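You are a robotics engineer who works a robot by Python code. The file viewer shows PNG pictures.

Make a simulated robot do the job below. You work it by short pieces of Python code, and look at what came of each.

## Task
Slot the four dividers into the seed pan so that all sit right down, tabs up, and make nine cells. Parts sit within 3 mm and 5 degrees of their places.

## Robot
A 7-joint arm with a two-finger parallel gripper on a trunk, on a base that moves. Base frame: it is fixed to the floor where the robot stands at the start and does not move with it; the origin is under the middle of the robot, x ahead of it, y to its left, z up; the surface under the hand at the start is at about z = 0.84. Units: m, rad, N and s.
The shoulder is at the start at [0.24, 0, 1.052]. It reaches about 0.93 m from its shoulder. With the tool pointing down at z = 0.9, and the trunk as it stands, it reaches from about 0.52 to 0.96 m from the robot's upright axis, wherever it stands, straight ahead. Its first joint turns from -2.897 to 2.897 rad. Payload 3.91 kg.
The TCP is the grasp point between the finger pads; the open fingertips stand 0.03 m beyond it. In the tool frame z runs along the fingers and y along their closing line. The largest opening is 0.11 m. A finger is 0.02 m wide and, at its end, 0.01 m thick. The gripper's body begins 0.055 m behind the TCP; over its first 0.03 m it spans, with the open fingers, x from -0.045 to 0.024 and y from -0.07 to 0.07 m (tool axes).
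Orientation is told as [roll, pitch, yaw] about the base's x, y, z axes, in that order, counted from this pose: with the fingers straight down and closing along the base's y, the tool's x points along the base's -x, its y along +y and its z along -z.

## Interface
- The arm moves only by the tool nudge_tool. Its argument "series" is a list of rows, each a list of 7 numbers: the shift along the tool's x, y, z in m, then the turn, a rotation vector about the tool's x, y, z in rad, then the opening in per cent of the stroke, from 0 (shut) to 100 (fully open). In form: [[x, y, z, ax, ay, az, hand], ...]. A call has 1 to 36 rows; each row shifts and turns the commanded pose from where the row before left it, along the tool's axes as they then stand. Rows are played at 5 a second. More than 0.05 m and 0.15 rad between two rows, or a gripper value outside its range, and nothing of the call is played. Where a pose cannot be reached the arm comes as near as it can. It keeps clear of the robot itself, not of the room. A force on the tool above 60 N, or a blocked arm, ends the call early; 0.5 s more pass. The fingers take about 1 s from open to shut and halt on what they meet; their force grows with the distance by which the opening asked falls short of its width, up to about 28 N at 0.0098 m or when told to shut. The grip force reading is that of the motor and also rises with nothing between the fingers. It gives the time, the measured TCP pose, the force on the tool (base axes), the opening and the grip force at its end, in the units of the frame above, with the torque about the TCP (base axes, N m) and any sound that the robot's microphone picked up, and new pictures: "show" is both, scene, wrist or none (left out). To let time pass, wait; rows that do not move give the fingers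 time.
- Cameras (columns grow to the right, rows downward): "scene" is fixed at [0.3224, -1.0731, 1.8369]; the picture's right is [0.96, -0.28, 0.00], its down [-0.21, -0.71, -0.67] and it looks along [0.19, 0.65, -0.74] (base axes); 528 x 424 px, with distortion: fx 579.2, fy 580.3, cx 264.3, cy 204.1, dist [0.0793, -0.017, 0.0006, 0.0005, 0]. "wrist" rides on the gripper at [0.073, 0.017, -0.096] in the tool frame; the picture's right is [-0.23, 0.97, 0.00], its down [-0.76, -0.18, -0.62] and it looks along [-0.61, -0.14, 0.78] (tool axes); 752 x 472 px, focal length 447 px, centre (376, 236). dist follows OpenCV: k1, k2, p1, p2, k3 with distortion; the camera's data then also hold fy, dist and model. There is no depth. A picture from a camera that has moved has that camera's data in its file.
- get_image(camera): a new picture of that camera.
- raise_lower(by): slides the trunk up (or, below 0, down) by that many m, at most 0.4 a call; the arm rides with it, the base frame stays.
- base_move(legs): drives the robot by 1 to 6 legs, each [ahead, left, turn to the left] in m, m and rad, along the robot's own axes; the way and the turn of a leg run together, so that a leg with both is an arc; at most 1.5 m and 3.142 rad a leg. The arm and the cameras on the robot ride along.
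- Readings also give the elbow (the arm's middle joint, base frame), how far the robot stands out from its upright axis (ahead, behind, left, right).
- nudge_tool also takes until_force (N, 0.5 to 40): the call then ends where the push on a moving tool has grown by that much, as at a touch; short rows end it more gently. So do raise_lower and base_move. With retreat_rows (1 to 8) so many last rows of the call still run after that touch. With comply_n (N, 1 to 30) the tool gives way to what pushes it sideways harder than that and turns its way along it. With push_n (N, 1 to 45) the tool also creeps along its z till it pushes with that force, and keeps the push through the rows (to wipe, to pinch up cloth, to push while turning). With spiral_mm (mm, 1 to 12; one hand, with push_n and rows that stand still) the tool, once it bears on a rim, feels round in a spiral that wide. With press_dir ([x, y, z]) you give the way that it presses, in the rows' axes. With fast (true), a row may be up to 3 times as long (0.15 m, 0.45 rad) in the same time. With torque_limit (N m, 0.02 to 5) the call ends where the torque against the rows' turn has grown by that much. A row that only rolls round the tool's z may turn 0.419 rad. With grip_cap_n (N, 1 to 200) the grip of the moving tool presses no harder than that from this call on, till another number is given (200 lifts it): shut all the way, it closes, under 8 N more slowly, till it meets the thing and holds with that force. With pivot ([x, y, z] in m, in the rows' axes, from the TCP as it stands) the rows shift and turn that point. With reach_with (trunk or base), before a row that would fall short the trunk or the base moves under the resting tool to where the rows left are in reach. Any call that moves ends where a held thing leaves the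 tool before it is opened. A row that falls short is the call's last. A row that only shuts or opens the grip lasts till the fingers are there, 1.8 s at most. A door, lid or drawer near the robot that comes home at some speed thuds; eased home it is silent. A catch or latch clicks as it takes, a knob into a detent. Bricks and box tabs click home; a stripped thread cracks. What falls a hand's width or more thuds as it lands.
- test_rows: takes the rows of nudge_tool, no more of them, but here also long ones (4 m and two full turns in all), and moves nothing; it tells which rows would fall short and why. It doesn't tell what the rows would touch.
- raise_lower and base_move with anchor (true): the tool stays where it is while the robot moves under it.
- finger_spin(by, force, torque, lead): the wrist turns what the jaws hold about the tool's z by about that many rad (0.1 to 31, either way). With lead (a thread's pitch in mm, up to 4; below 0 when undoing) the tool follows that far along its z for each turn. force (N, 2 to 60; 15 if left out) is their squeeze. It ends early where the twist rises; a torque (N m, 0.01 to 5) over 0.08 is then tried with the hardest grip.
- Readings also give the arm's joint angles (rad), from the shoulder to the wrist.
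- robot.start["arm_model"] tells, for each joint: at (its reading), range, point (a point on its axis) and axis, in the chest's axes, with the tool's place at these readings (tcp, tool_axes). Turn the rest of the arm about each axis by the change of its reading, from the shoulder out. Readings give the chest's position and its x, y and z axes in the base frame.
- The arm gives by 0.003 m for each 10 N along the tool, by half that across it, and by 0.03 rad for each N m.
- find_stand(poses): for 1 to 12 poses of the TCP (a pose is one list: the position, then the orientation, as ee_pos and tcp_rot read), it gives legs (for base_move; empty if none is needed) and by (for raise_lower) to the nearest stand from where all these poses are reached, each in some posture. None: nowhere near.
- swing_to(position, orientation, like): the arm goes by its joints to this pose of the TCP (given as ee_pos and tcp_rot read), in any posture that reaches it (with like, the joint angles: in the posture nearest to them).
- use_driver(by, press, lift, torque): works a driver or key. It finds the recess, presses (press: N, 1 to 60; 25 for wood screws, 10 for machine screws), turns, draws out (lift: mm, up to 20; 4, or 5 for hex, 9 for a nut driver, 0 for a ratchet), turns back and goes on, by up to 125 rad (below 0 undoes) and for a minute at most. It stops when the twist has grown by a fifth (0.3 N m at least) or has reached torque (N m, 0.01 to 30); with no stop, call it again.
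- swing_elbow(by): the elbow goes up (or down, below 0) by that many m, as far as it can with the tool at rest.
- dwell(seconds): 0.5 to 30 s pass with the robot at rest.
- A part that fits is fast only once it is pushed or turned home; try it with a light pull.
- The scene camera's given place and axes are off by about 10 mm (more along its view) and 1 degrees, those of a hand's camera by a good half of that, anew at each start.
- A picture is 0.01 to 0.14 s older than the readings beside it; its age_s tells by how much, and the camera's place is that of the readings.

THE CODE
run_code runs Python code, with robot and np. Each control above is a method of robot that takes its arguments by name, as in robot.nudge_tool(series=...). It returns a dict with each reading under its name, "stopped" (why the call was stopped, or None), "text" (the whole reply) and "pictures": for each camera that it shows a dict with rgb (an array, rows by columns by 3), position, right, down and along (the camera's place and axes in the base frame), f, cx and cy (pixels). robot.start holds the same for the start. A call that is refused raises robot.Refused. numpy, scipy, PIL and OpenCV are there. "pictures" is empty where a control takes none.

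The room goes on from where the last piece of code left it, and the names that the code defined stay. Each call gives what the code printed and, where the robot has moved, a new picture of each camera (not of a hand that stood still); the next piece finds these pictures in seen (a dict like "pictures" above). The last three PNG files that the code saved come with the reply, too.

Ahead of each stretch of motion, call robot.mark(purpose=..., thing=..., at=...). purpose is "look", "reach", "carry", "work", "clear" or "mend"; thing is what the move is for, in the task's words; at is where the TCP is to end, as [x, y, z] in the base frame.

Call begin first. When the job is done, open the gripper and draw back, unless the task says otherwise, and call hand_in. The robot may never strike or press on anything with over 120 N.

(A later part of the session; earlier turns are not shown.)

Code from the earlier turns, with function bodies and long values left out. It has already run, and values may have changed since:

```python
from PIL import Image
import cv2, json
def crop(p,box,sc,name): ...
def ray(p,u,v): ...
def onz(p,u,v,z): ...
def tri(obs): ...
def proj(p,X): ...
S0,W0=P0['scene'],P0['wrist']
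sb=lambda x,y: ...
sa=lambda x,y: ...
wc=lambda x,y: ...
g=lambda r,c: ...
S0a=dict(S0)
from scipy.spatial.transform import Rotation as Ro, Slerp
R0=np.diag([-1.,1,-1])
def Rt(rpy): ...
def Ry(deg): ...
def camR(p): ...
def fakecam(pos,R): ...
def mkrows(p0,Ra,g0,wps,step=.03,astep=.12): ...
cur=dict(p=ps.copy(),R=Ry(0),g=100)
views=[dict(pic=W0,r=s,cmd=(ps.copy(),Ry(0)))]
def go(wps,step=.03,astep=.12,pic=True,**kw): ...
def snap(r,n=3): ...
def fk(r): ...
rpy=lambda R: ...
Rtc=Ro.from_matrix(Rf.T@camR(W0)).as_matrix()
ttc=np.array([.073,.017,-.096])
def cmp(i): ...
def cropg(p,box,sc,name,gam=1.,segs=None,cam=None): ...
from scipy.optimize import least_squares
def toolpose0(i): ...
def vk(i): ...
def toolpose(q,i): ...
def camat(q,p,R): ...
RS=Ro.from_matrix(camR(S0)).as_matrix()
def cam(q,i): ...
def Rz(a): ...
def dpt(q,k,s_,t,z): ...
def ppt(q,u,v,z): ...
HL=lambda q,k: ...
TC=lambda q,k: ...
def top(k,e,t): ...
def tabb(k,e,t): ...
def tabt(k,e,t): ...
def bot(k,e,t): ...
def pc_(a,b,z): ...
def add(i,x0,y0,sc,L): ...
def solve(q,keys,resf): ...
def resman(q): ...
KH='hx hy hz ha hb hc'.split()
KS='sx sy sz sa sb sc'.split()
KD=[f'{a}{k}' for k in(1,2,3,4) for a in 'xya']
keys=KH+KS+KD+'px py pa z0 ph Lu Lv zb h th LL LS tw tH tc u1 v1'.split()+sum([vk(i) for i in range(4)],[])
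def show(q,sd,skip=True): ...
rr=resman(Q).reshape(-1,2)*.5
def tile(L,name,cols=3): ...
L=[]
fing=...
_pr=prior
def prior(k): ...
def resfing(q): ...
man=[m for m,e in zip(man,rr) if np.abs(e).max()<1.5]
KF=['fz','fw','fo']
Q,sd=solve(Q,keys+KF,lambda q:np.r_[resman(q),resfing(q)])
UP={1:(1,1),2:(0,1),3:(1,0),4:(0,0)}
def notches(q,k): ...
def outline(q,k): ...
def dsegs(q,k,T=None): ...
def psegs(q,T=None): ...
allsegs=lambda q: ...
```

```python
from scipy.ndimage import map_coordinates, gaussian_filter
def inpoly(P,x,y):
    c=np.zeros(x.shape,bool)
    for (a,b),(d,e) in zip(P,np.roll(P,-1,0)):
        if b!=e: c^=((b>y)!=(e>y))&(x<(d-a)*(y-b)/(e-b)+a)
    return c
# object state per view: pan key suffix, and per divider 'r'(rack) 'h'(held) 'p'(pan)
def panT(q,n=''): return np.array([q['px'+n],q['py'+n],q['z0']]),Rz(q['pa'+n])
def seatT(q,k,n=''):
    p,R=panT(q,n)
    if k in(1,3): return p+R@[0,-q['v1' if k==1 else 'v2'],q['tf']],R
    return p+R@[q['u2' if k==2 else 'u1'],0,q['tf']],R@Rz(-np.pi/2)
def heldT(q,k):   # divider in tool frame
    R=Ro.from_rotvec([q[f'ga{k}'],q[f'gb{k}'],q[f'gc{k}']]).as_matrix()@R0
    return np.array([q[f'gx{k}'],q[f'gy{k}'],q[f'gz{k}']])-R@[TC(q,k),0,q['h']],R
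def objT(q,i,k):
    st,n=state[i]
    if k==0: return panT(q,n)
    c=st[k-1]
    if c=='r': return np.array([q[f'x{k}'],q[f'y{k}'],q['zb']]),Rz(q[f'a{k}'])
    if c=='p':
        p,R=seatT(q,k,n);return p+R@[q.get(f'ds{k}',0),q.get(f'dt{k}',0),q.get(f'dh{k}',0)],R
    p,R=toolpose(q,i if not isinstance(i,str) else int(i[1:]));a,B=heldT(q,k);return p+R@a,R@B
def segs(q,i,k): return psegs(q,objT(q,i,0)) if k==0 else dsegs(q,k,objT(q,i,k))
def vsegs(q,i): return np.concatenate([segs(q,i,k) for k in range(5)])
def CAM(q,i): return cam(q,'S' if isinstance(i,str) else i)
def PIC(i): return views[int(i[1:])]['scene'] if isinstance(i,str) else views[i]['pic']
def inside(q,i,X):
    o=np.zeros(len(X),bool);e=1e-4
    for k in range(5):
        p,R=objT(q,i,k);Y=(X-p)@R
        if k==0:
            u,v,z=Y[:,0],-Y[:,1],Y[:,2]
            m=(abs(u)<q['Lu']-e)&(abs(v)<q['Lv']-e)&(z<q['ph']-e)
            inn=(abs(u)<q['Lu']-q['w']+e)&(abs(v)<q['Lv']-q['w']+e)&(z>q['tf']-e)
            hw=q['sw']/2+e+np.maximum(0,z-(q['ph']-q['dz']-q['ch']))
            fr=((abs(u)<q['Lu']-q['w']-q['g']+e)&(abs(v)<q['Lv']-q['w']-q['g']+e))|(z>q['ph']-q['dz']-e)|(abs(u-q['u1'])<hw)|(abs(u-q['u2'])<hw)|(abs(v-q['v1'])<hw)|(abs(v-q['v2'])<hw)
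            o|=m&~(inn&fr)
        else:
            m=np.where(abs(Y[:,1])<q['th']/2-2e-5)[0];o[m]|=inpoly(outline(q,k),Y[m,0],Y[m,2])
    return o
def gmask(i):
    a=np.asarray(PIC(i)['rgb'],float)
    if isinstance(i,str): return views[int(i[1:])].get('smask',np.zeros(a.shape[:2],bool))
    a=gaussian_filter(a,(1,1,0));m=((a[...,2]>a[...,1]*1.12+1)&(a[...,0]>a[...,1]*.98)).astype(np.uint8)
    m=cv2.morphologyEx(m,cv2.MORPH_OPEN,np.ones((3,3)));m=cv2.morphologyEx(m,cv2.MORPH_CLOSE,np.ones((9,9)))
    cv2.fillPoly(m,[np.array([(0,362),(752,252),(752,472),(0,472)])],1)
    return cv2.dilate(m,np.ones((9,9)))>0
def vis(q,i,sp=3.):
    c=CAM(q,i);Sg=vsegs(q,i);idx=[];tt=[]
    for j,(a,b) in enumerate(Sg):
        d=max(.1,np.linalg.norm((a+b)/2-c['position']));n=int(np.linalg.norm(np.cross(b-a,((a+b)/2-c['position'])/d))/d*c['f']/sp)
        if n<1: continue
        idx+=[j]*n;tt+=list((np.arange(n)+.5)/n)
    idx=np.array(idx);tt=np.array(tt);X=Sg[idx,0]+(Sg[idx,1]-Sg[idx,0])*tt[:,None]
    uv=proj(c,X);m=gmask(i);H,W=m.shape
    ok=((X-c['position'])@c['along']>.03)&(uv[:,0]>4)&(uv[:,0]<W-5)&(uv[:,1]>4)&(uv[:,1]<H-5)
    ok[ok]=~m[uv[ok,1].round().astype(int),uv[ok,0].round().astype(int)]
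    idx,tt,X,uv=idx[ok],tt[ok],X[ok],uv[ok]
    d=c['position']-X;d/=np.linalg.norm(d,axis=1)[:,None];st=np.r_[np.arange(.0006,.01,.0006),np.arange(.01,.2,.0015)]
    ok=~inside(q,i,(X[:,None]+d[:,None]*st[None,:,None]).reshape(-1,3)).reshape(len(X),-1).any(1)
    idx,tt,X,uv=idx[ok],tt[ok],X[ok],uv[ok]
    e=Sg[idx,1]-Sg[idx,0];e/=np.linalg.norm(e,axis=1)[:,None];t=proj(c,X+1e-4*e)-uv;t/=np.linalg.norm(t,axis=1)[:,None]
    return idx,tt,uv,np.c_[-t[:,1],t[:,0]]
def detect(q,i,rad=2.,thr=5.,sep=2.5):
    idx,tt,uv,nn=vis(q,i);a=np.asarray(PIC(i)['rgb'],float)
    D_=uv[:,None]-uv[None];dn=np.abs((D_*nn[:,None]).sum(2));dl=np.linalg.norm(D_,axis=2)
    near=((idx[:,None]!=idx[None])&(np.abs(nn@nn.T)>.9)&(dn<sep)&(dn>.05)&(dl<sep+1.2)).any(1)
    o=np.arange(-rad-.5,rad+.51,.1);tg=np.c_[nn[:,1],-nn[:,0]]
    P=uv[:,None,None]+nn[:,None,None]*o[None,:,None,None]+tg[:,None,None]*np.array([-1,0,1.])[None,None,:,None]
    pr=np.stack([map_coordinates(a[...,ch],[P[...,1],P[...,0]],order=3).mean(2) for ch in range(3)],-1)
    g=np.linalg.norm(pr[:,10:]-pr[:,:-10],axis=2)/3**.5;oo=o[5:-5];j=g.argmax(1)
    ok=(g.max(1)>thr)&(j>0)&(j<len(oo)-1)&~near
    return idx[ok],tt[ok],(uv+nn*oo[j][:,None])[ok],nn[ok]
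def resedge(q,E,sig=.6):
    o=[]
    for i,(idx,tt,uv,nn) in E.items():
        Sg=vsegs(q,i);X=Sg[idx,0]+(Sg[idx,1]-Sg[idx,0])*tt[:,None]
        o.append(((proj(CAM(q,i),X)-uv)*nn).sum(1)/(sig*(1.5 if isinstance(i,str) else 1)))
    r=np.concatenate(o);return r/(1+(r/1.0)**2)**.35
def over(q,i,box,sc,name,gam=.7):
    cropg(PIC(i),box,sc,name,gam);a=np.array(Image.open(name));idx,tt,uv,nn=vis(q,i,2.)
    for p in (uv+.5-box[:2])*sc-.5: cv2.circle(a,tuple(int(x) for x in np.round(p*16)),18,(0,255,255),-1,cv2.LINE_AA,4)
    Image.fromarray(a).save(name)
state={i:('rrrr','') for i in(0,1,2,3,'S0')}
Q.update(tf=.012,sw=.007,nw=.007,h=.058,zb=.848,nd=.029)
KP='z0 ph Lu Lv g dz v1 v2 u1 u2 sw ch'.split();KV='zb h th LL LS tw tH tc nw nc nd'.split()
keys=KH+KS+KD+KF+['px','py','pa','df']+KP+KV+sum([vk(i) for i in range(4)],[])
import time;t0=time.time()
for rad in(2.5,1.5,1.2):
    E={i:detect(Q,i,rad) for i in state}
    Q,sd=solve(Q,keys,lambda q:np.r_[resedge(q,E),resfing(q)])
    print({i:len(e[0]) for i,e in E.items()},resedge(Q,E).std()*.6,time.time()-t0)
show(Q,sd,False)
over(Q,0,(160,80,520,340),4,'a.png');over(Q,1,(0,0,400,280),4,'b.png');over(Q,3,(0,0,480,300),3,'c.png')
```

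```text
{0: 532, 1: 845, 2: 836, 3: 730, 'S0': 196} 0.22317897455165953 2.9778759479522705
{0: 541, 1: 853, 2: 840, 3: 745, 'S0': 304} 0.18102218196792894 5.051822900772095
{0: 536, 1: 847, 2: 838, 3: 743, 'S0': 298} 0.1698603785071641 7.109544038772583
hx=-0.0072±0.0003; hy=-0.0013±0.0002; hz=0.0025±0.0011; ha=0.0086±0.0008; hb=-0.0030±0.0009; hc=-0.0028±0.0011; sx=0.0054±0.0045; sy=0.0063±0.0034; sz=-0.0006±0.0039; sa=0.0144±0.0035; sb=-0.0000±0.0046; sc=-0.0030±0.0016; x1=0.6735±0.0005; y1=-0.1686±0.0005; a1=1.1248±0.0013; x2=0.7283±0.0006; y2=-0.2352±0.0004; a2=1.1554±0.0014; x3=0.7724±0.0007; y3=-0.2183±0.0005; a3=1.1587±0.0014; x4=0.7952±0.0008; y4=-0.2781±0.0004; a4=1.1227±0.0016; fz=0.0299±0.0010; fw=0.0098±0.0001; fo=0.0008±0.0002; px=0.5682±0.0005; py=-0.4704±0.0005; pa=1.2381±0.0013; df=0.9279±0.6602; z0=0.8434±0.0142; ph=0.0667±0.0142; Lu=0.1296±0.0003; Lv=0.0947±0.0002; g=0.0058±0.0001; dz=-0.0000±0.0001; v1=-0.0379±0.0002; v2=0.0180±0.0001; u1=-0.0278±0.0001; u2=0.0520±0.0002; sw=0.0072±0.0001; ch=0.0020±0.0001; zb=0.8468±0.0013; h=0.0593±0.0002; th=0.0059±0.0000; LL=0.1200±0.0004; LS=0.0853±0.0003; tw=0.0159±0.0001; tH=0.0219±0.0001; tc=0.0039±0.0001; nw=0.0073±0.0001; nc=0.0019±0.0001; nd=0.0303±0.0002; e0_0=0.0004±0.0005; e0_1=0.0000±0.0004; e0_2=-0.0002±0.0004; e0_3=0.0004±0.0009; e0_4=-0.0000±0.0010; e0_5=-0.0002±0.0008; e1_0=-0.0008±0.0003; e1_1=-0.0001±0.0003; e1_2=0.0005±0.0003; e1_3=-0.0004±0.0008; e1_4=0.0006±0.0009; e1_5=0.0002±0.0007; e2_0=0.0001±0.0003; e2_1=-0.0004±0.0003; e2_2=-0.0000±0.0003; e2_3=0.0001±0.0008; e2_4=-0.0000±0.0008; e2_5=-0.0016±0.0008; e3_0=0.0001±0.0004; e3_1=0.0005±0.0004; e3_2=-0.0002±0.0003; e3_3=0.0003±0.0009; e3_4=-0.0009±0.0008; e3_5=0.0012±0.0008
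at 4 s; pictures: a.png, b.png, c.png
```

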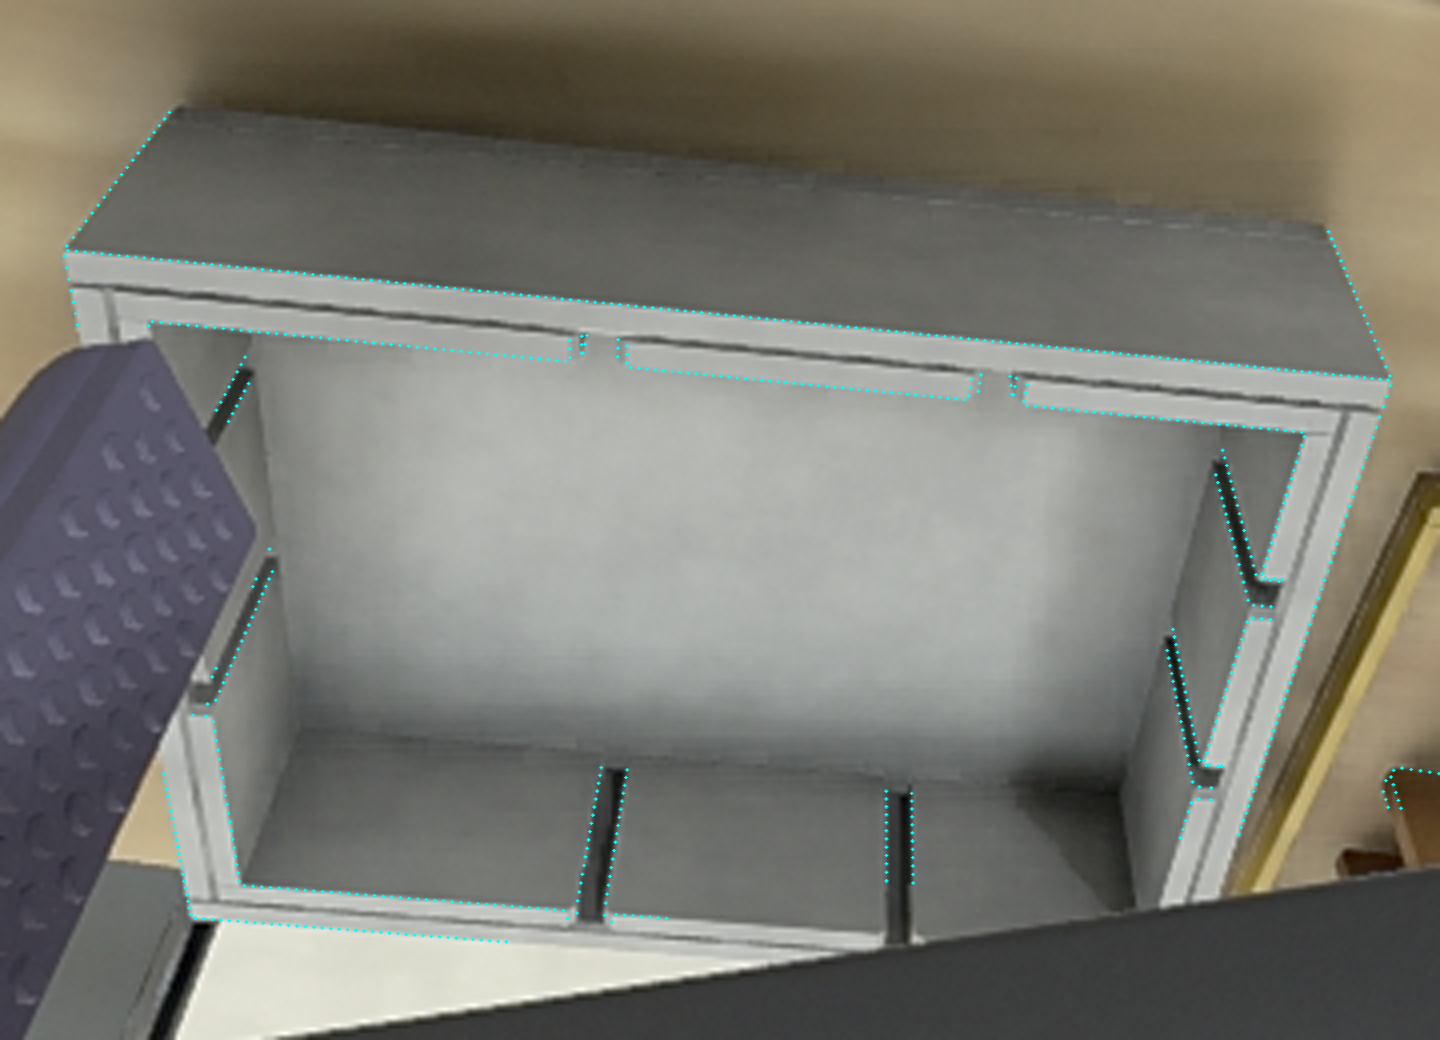

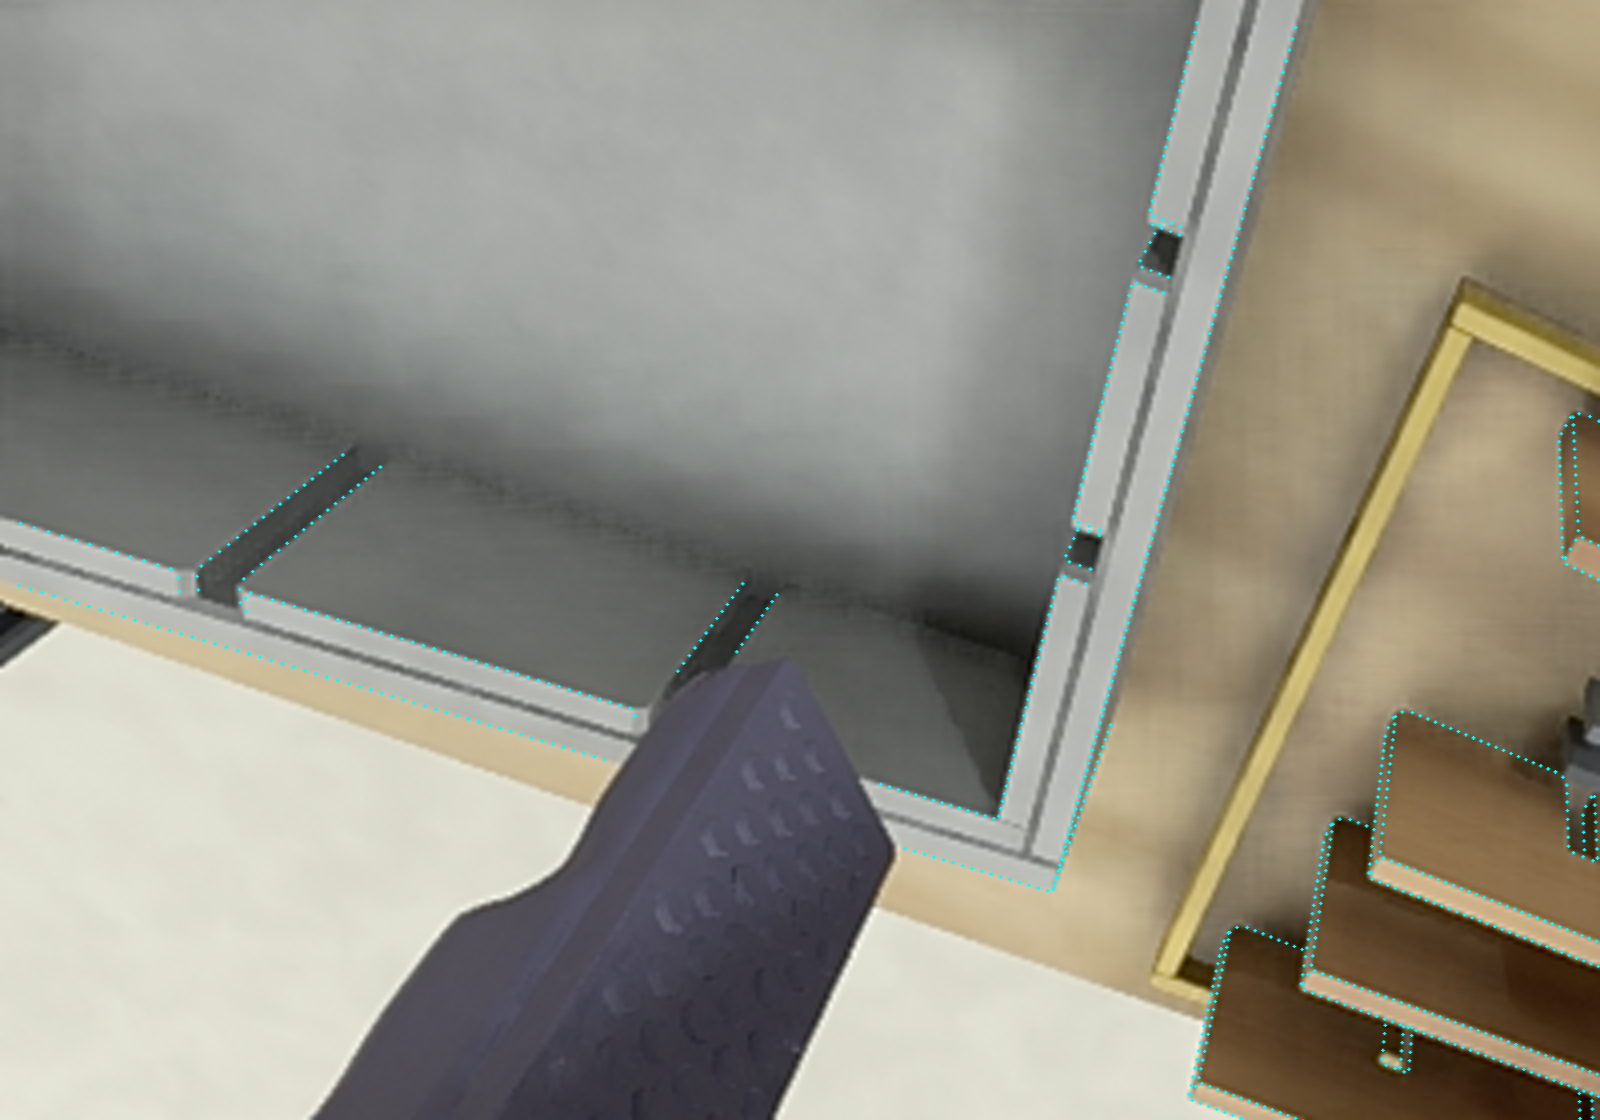

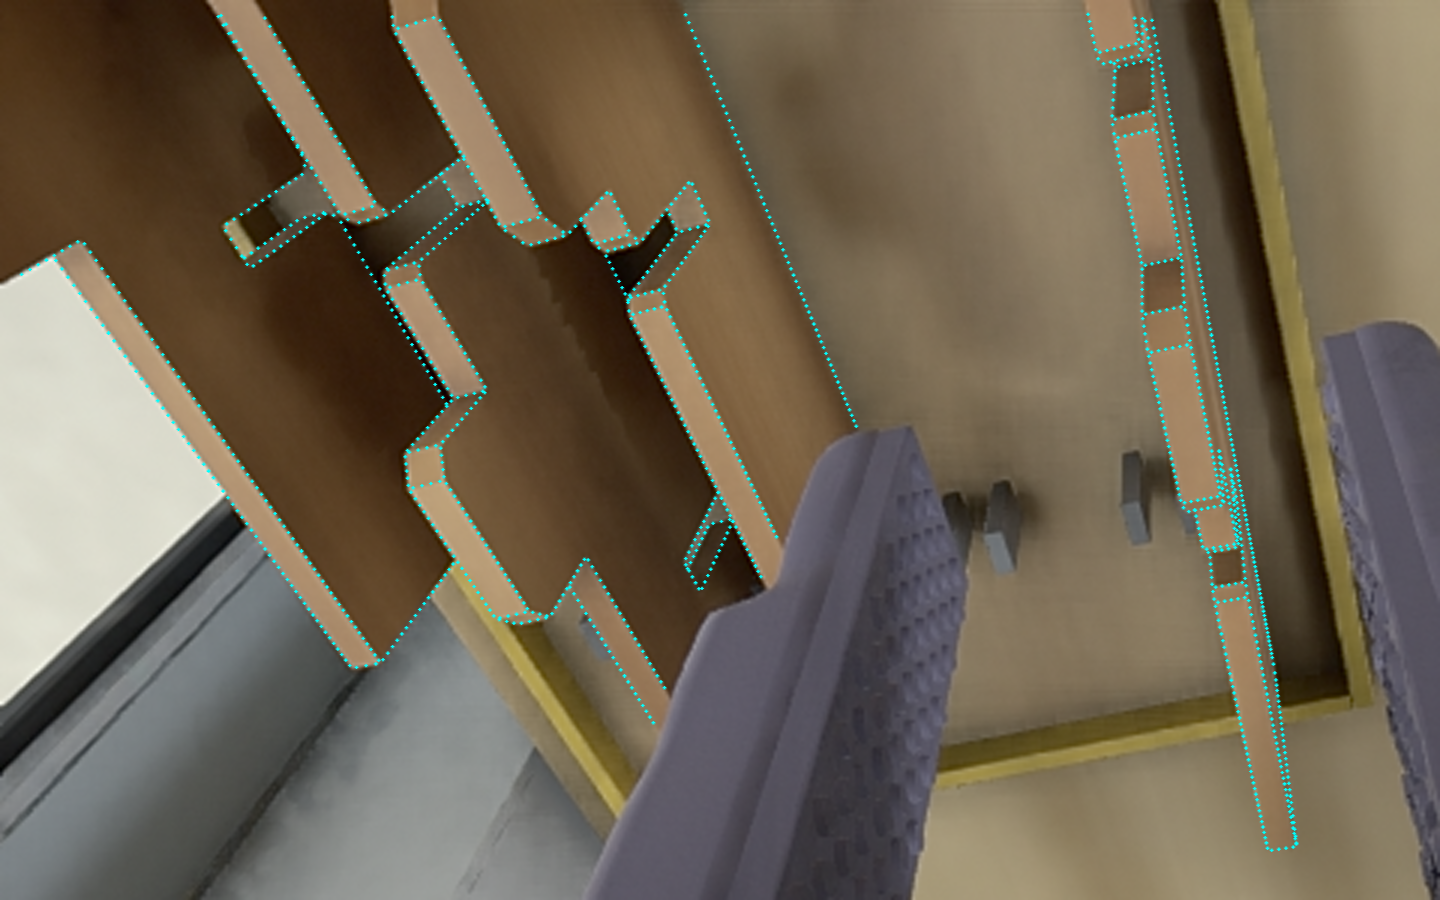

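```python
cur['p']=cur['p']+[-.0005,.0008,-.0012]
def graspT(k): return dpt(Q,k,TC(Q,k),0,Q['h']+.011),Rt([0,0,Q[f'a{k}']])
gp,gR=graspT(1);print(gp)
robot.mark(purpose='reach',thing='first long divider (both notches up)',at=gp.tolist())
r=go([(gp+[0,0,.045],gR,24,.02),(gp,gR,20,.015)])
def refit(new,extra=[],rads=(2.5,1.3),full=False):
    global Q,sd,keys
    for i in new:
        if not isinstance(i,str): keys=keys+[k for k in vk(i) if k not in keys]
    keys=keys+[k for k in extra if k not in keys]
    loc=sum([vk(i) for i in new if not isinstance(i,str)],[])+list(extra)
    for rad in rads:
        En={i:detect(Q,i,rad) for i in new}
        Q,sd=solve(Q,loc,lambda q:resedge(q,En))
    E.update(En)
    if full:
        Q,sd=solve(Q,keys,lambda q:np.r_[resedge(q,E),resfing(q)])
    print({i:(len(E[i][0]),round(float(resedge(Q,{i:E[i]}).std()*.6),3)) for i in new})
keys.remove('ph')
state[4]=('rrrr','');refit([4],rads=(4,2,1.3),full=True);show(Q,sd);cmp(4)
p,R=toolpose(Q,4);gp,gR=graspT(1);print(p,rpy(R),'tab in tool',R.T@(gp-p),Ro.from_matrix(R.T@gR).as_rotvec())
over(Q,4,(0,0,752,380),2,'a.png')
```

```text
[ 0.6787 -0.1577  0.9171]
clock: 6.2
ee_pos: [0.6784, -0.1599, 0.9151]
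tcp_rot: [0.002, 0.0, 1.126]
wrist_force: [0.2, 0.1, 0.1]
moment: [0.01, -0.01, 0.0]
opening: 0.0234
gripper_force: 0.0
joint angles: [-0.618, 1.682, 1.468, 1.915, 1.429, 1.63, 0.707]
elbow: [0.5532, 0.1748, 1.0958]
joints allow a turn about the tool's z of: [2.269, -3.84]
trunk travel left (down, up): [-0.567, 0.116]
robot x, y, heading: [-0.0015, 0.0009, 0.001]
stands out: [0.74, 0.34, 0.34, 0.34]
chest position: [0.1407, 0.0005, 1.0513]
chest axes: [[1.0, 0.0, -0.0001], [0.0, 1.0, 0.0], [0.0001, 0.0, 1.0]]
cmd [ 0.6787 -0.1577  0.9171] stopped None
view 4 [ 0.0711  0.0164 -0.0956] [-0.0003 -0.0008 -0.0004]
{4: (612, 0.263)}
hx=-0.0071±0.0003; hy=-0.0013±0.0002; hz=0.0024±0.0011; ha=0.0084±0.0007; hb=-0.0031±0.0008; hc=-0.0028±0.0010; sx=0.0053±0.0045; sy=0.0064±0.0033; sz=-0.0009±0.0038; sa=0.0143±0.0035; sb=-0.0001±0.0046; sc=-0.0030±0.0015; x1=0.6736±0.0004; y1=-0.1687±0.0004; a1=1.1247±0.0012; x2=0.7284±0.0005; y2=-0.2353±0.0004; a2=1.1556±0.0013; x3=0.7724±0.0006; y3=-0.2185±0.0004; a3=1.1587±0.0013; x4=0.7952±0.0006; y4=-0.2783±0.0004; a4=1.1230±0.0015; fz=0.0299±0.0010; fw=0.0098±0.0001; fo=0.0008±0.0002; px=0.5683±0.0005; py=-0.4705±0.0005; pa=1.2381±0.0012; df=1.4526±0.5786; z0=0.8431±0.0012; Lu=0.1296±0.0003; Lv=0.0947±0.0002; g=0.0058±0.0000; dz=-0.0000±0.0001; v1=-0.0379±0.0001; v2=0.0180±0.0001; u1=-0.0278±0.0001; u2=0.0520±0.0001; sw=0.0072±0.0001; ch=0.0020±0.0001; zb=0.8464±0.0012; h=0.0594±0.0001; th=0.0059±0.0000; LL=0.1200±0.0003; LS=0.0852±0.0002; tw=0.0159±0.0000; tH=0.0219±0.0001; tc=0.0040±0.0000; nw=0.0073±0.0000; nc=0.0019±0.0000; nd=0.0302±0.0001
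4 cmd [ 0.6787 -0.1577  0.9171] [0.     0.     1.1248]
  rd  [0.6784, -0.1599, 0.9151] [0.002, 0.0, 1.126]
  fk  [ 0.6792 -0.1586  0.9158] [0.0022 0.0011 1.1277]
  cam [ 0.6798 -0.1583  0.9147] [ 0.0023 -0.0008  1.1264]
[ 0.6792 -0.1585  0.9159] [ 0.0023 -0.0007  1.1274] tab in tool [-0.0004  0.0006 -0.0009] [0.0023 0.0007 0.0027]
at 6 s; pictures: scene, wrist, a.png
```

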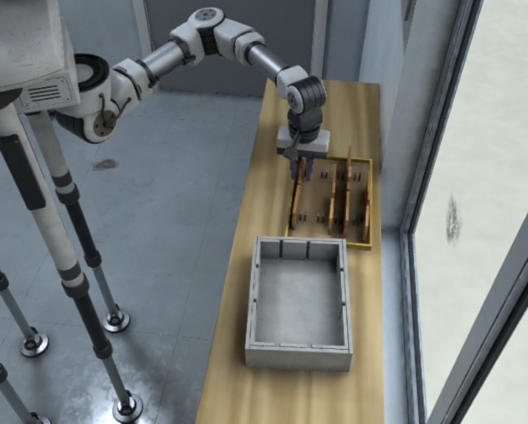

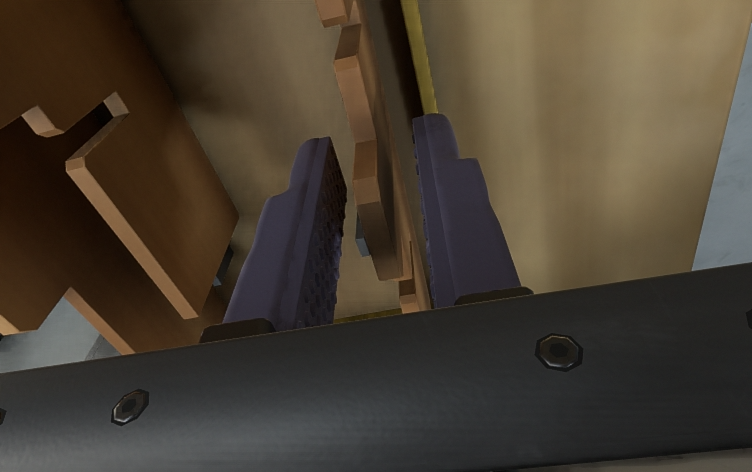

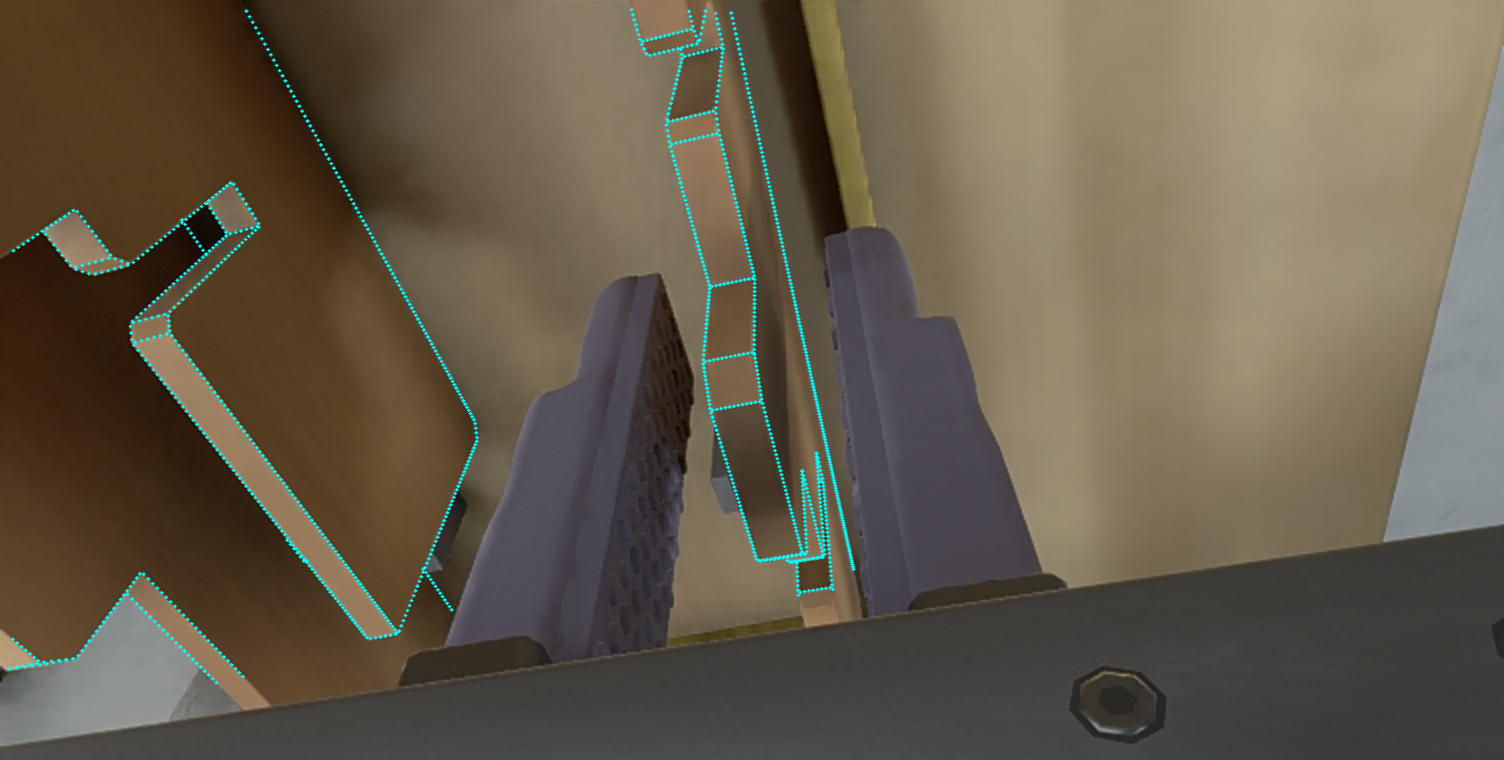

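```python
def grip(g):
    r=robot.nudge_tool(series=[[0,0,0,0,0,0,g]]);cur['g']=g
    print('grip',r['opening'],r['gripper_force'],r['wrist_force'],r['stopped']);return r
def brief(t):
    return '; '.join(l for l in t.split('\n') if not l.startswith(('elbow','joints allow','trunk','robot x','stands','chest')))
def go(wps,step=.03,astep=.12,pic=True,**kw):
    rows=mkrows(cur['p'],cur['R'],cur['g'],wps,step,astep)
    r=robot.nudge_tool(series=rows,**kw)
    cur.update(p=np.array(wps[-1][0],float),R=wps[-1][1],g=wps[-1][2])
    if r['stopped']:
        p,R=fk(r);cur.update(p=p,R=Ro.from_matrix(R).as_matrix())
    print(brief(r['text']));print('cmd',cur['p'],'stopped',r['stopped'])
    if pic: snap(r)
    return r
def initheld(k,i):
    p,R=toolpose(Q,i);a=R.T@(dpt(Q,k,TC(Q,k),0,Q['h'])-p);w=Ro.from_matrix(R.T@Rz(Q[f'a{k}'])@R0).as_rotvec()
    Q.update({f'gx{k}':a[0],f'gy{k}':0.,f'gz{k}':a[2],f'ga{k}':0.,f'gb{k}':w[1],f'gc{k}':0.})
def seatTool(k,n=''):
    p,R=seatT(Q,k,n);a,B=heldT(Q,k);T=R@B.T;return p-T@a,T
GK=lambda k:[f'g{c}{k}' for c in 'xyzabc']
initheld(1,4);sp,sR=seatTool(1);print(sp,rpy(sR))
r=grip(0)
if .002<r['opening']<.008:
    robot.mark(purpose='carry',thing='first long divider (both notches up)',at=sp.tolist())
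    g0=cur['p'].copy();hv=sp+[0,0,.067];d=(hv-g0)*[1,1,0];d/=np.linalg.norm(d)
    r=go([(g0+[0,0,.012],cur['R'],0),(g0+[0,0,.075],cur['R'],0,.022),(g0+[0,0,.092]+.02*d,cur['R'],0),(hv+[0,0,.014]-.02*d,sR,0),(hv+[0,0,.006]-.003*d,sR,0),(hv,sR,0)])
    state[5]=('hrrr','');refit([5],GK(1),rads=(4,2,1.3),full=True);show(Q,sd);cmp(5)
    over(Q,5,(0,0,752,380),2,'a.png')
def rel(i,k):
    n=state[i][1];p,R=objT(Q,i,k);ps_,Rs_=seatT(Q,k,n)
    for e in(-1,1): print(' end',e,'(along,across,up) mm',1000*(Rs_.T@(p+R@[e*HL(Q,k),0,0]-ps_)-[e*HL(Q,k),0,0]))
    print(' rot',Ro.from_matrix(Rs_.T@R).as_rotvec())
rel(5,1)
```

```text
[ 0.5363 -0.4471  0.9246] [ 0.     -0.0007  1.2381]
grip 0.0056 28.1 [-0.9, 1.0, -0.6] None
clock: 11.0; ee_pos: [0.5361, -0.4481, 0.9914]; tcp_rot: [-0.001, 0.002, 1.239]; wrist_force: [0.8, 1.0, -0.6]; moment: [0.02, -0.03, 0.01]; opening: 0.0056; gripper_force: 28.0; joint angles: [0.161, 1.873, 1.496, 1.583, 1.267, 1.637, 0.136]
cmd [ 0.5363 -0.4471  0.9916] stopped None
view 5 [ 0.0716  0.0159 -0.0962] [-0.0022 -0.0008  0.0006]
{5: (736, 0.221)}
hx=-0.0072±0.0003; hy=-0.0014±0.0001; hz=0.0025±0.0011; ha=0.0083±0.0006; hb=-0.0031±0.0007; hc=-0.0028±0.0010; sx=0.0055±0.0045; sy=0.0052±0.0030; sz=-0.0005±0.0037; sa=0.0146±0.0034; sb=0.0002±0.0045; sc=-0.0029±0.0014; x1=0.6737±0.0004; y1=-0.1686±0.0004; a1=1.1247±0.0011; x2=0.7286±0.0004; y2=-0.2353±0.0003; a2=1.1554±0.0012; x3=0.7727±0.0005; y3=-0.2184±0.0004; a3=1.1584±0.0012; x4=0.7955±0.0005; y4=-0.2783±0.0004; a4=1.1226±0.0013; fz=0.0299±0.0010; fw=0.0098±0.0001; fo=0.0008±0.0002; px=0.5683±0.0004; py=-0.4708±0.0003; pa=1.2379±0.0011; df=1.0811±0.4283; z0=0.8428±0.0011; Lu=0.1297±0.0002; Lv=0.0948±0.0001; g=0.0058±0.0000; dz=0.0000±0.0001; v1=-0.0379±0.0001; v2=0.0180±0.0001; u1=-0.0279±0.0001; u2=0.0520±0.0001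; sw=0.0072±0.0001; ch=0.0020±0.0001; zb=0.8461±0.0011; h=0.0595±0.0001; th=0.0058±0.0000; LL=0.1202±0.0002; LS=0.0853±0.0002; tw=0.0159±0.0000; tH=0.0219±0.0001; tc=0.0040±0.0000; nw=0.0073±0.0000; nc=0.0020±0.0000; nd=0.0303±0.0001; gx1=-0.0007±0.0003; gy1=0.0000±0.0001; gz1=0.0107±0.0011; ga1=-0.0006±0.0009; gb1=0.0056±0.0028; gc1=0.0014±0.0016
5 cmd [ 0.5363 -0.4471  0.9916] [ 0.     -0.0007  1.2381]
  rd  [0.5361, -0.4481, 0.9914] [-0.001, 0.002, 1.239]
  fk  [ 0.5369 -0.4477  0.9914] [-0.0001  0.0016  1.2399]
  cam [ 0.5375 -0.447   0.9916] [0.0012 0.0012 1.2384]
 end -1 (along,across,up) mm [-0.0263 -0.5594 67.2724]
 end 1 (along,across,up) mm [-0.0326 -0.4722 65.5325]
 rot [0.0012 0.0072 0.0004]
at 11 s; pictures: scene, wrist, a.png
```

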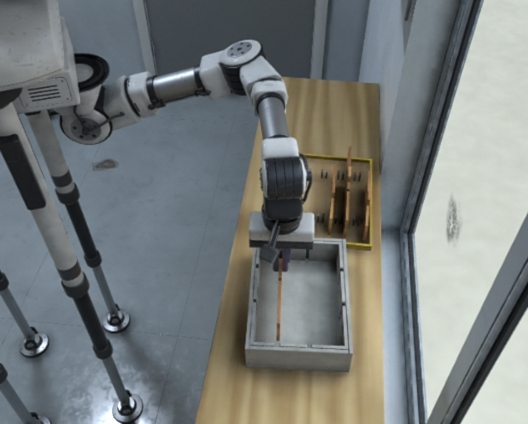

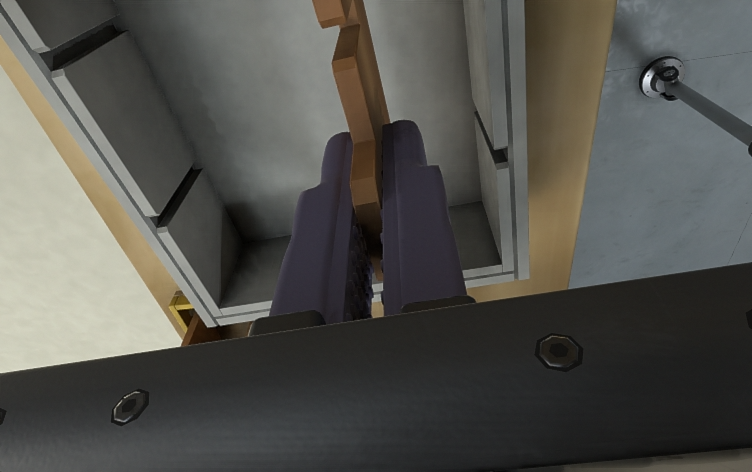

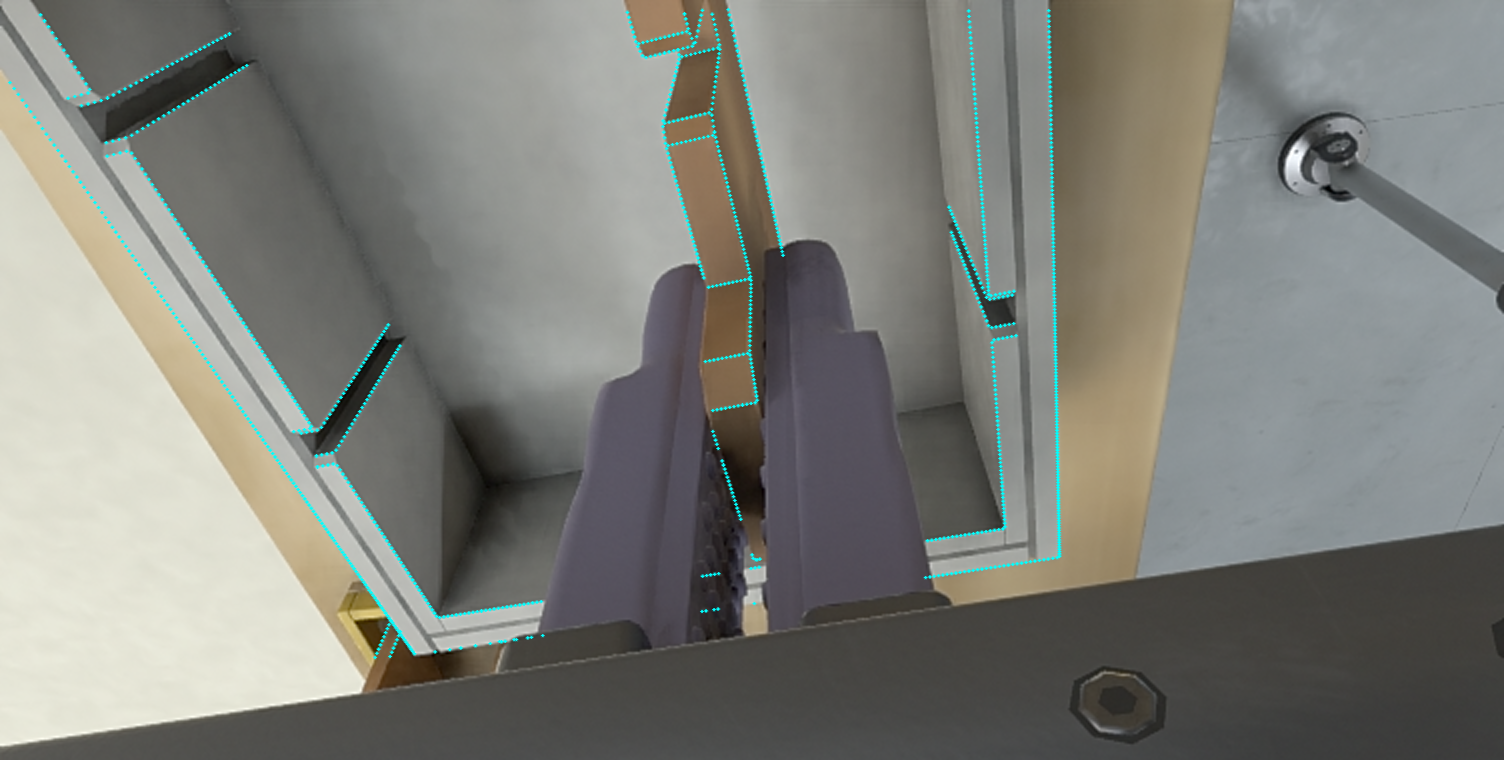

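```python
_inside=inside
def inside(q,i,X):
    o=_inside(q,i,X);j=int(i[1:]) if isinstance(i,str) else i
    p,R=toolpose(q,j);Y=(X-p)@R;op=views[j]['r']['opening']
    o|=(abs(Y[:,0])<.011)&(abs(Y[:,1])>op/2-.0003)&(abs(Y[:,1])<op/2+.018)&(Y[:,2]<.031)
    if isinstance(i,str): o|=((abs(Y[:,0]+.01)<.04)&(abs(Y[:,1])<.07)&(Y[:,2]<-.05))|((abs(Y[:,0]-.07)<.04)&(abs(Y[:,1]-.017)<.025)&(Y[:,2]<-.08))
    return o
for i in (3,4,5): E[i]=detect(Q,i,1.3)
refit([5],GK(1),rads=(1.3,),full=True);rel(5,1);print([round(Q[k],4) for k in GK(1)])
def corr(i,k):
    # commanded pose that seats divider k, given the tracking error seen in view i
    sp,sR=seatTool(k,state[i][1]);p,R=toolpose(Q,i)
    ep=cur['p']-p;eR=Ro.from_matrix(cur['R']@R.T).as_rotvec();print('track err',ep,eR)
    return sp+.7*ep,Ro.from_rotvec(.5*eR).as_matrix()@sR
tp,tR=corr(5,1);print(tp,rpy(tR))
r=go([(tp+[0,0,.060],tR,0),(tp+[0,0,-.003],tR,0)],step=.004,until_force=6)
state[6]=('hrrr','');refit([6],[],rads=(4,2,1.3));cmp(6);rel(6,1)
over(Q,6,(0,0,752,380),2,'a.png')
```

```text
{5: (703, 0.218)}
 end -1 (along,across,up) mm [ 0.0321 -0.5173 67.2098]
 end 1 (along,across,up) mm [ 0.0274 -0.5284 65.7121]
 rot [ 0.0014  0.0062 -0.0001]
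[np.float64(-0.0007), np.float64(0.0), np.float64(0.0107), np.float64(-0.0008), np.float64(0.0045), np.float64(0.0018)]
track err [-0.0006  0.0004  0.0003] [ 0.0021 -0.0014 -0.0015]
[ 0.5358 -0.4474  0.9252] [-0.0011 -0.0057  1.2389]
clock: 15.0; ee_pos: [0.5364, -0.4479, 0.9238]; tcp_rot: [-0.001, 0.002, 1.239]; wrist_force: [0.4, 0.3, -0.9]; moment: [-0.02, -0.04, -0.02]; opening: 0.0056; gripper_force: 27.8; joint angles: [0.154, 1.791, 1.581, 1.642, 1.353, 1.543, 0.11]
cmd [ 0.5358 -0.4474  0.9222] stopped None
view 6 [ 0.0729  0.016  -0.0952] [-0.0016 -0.0014 -0.    ]
{6: (511, 0.229)}
6 cmd [ 0.5358 -0.4474  0.9222] [-0.0011 -0.0057  1.2389]
  rd  [0.5364, -0.4479, 0.9238] [-0.001, 0.002, 1.239]
  fk  [ 0.537  -0.4476  0.9236] [-0.0013  0.0023  1.2396]
  cam [ 0.5373 -0.448   0.923 ] [0.0006 0.0006 1.239 ]
 end -1 (along,across,up) mm [ 0.102  -0.2885 -1.2249]
 end 1 (along,across,up) mm [ 0.0973 -0.5869 -2.699 ]
 rot [ 0.0012  0.0061 -0.0012]
at 15 s; pictures: scene, wrist, a.png
```

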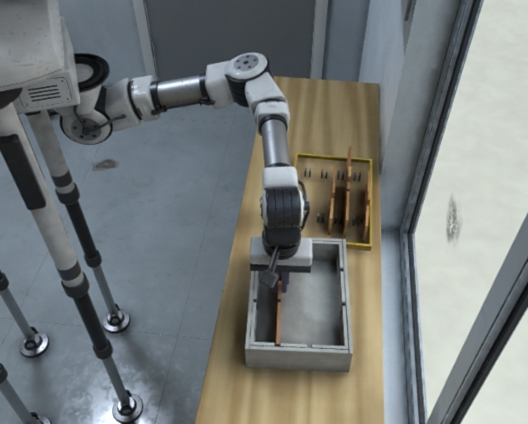

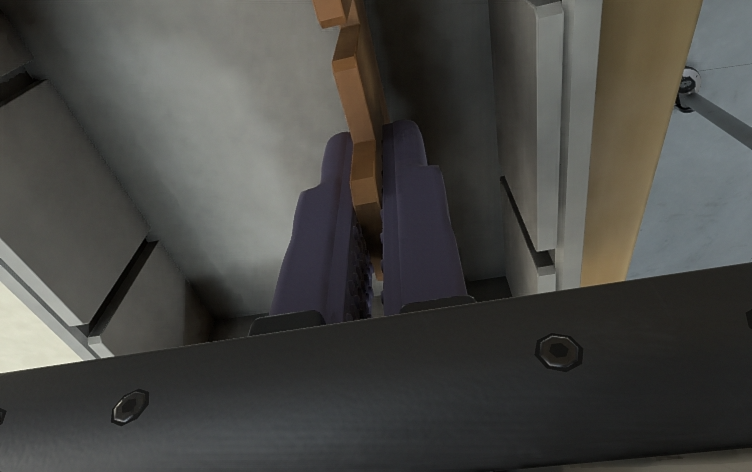

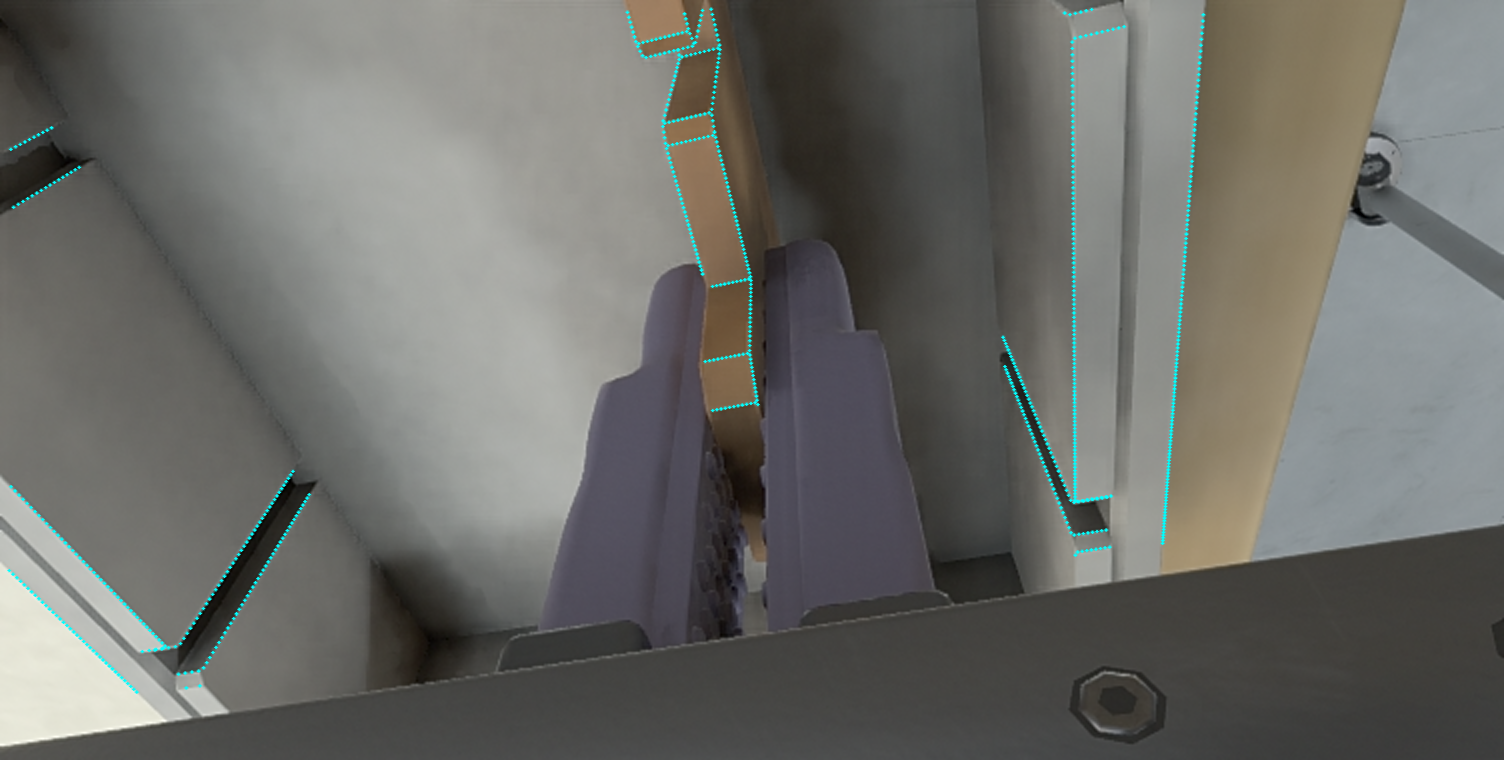

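```python
def onplane(c,u,v,p0,n):
    o,d=ray(c,u,v);return o+d*((p0-o)@n)/(d@n)
c6=cam(Q,6);pp,pR=panT(Q)
for u,v in[(95,158),(316,481),(428,636),(66,120)]:
    X=onplane(c6,u/2-.5,v/2-.5,ppt(Q,0,Q['Lv']-Q['w']-Q['g'],0),pR[:,1]);print(pR.T@(X-pp))
robot.mark(purpose='work',thing='first long divider: press right down',at=(cur['p']+[0,0,-.003]).tolist())
r=go([(cur['p']+[0,0,-.007],cur['R'],0)],step=.001,until_force=5)
state[7]=('hrrr','');refit([7],[],rads=(4,2,1.3));cmp(7);rel(7,1)
```

```text
[-0.0243 -0.081   0.0077]
[ 0.0552 -0.081   0.008 ]
[ 0.1146 -0.081   0.0062]
[-0.0316 -0.081   0.0083]
clock: 16.8; ee_pos: [0.536, -0.448, 0.9205]; tcp_rot: [0.002, -0.002, 1.239]; wrist_force: [0.0, 0.1, 0.3]; moment: [-0.05, 0.02, 0.01]; opening: 0.0056; gripper_force: 27.8; joint angles: [0.157, 1.789, 1.587, 1.642, 1.356, 1.541, 0.11]; stopped in row 6: the force on the tool changed by as much as was asked; the commanded pose now lies on the row's line, as far along as the tool got
cmd [ 0.5367 -0.4479  0.9206] stopped stopped in row 6: the force on the tool changed by as much as was asked; the commanded pose now lies on the row's line, as far along as the tool got
view 7 [ 0.0708  0.0168 -0.0954] [0.0028 0.     0.0019]
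{7: (502, 0.22)}
7 cmd [ 0.5367 -0.4479  0.9206] [-0.0016 -0.0015  1.2378]
  rd  [0.536, -0.448, 0.9205] [0.002, -0.002, 1.239]
  fk  [ 0.5367 -0.4479  0.9206] [-0.0016 -0.0015  1.2378]
  cam [ 0.5373 -0.4461  0.92  ] [-0.0008 -0.002   1.2371]
 end -1 (along,across,up) mm [ 0.1316 -0.226  -4.4532]
 end 1 (along,across,up) mm [ 0.1303 -0.577  -5.1875]
 rot [ 0.0018  0.0031 -0.0015]
at 17 s; pictures: scene, wrist
```

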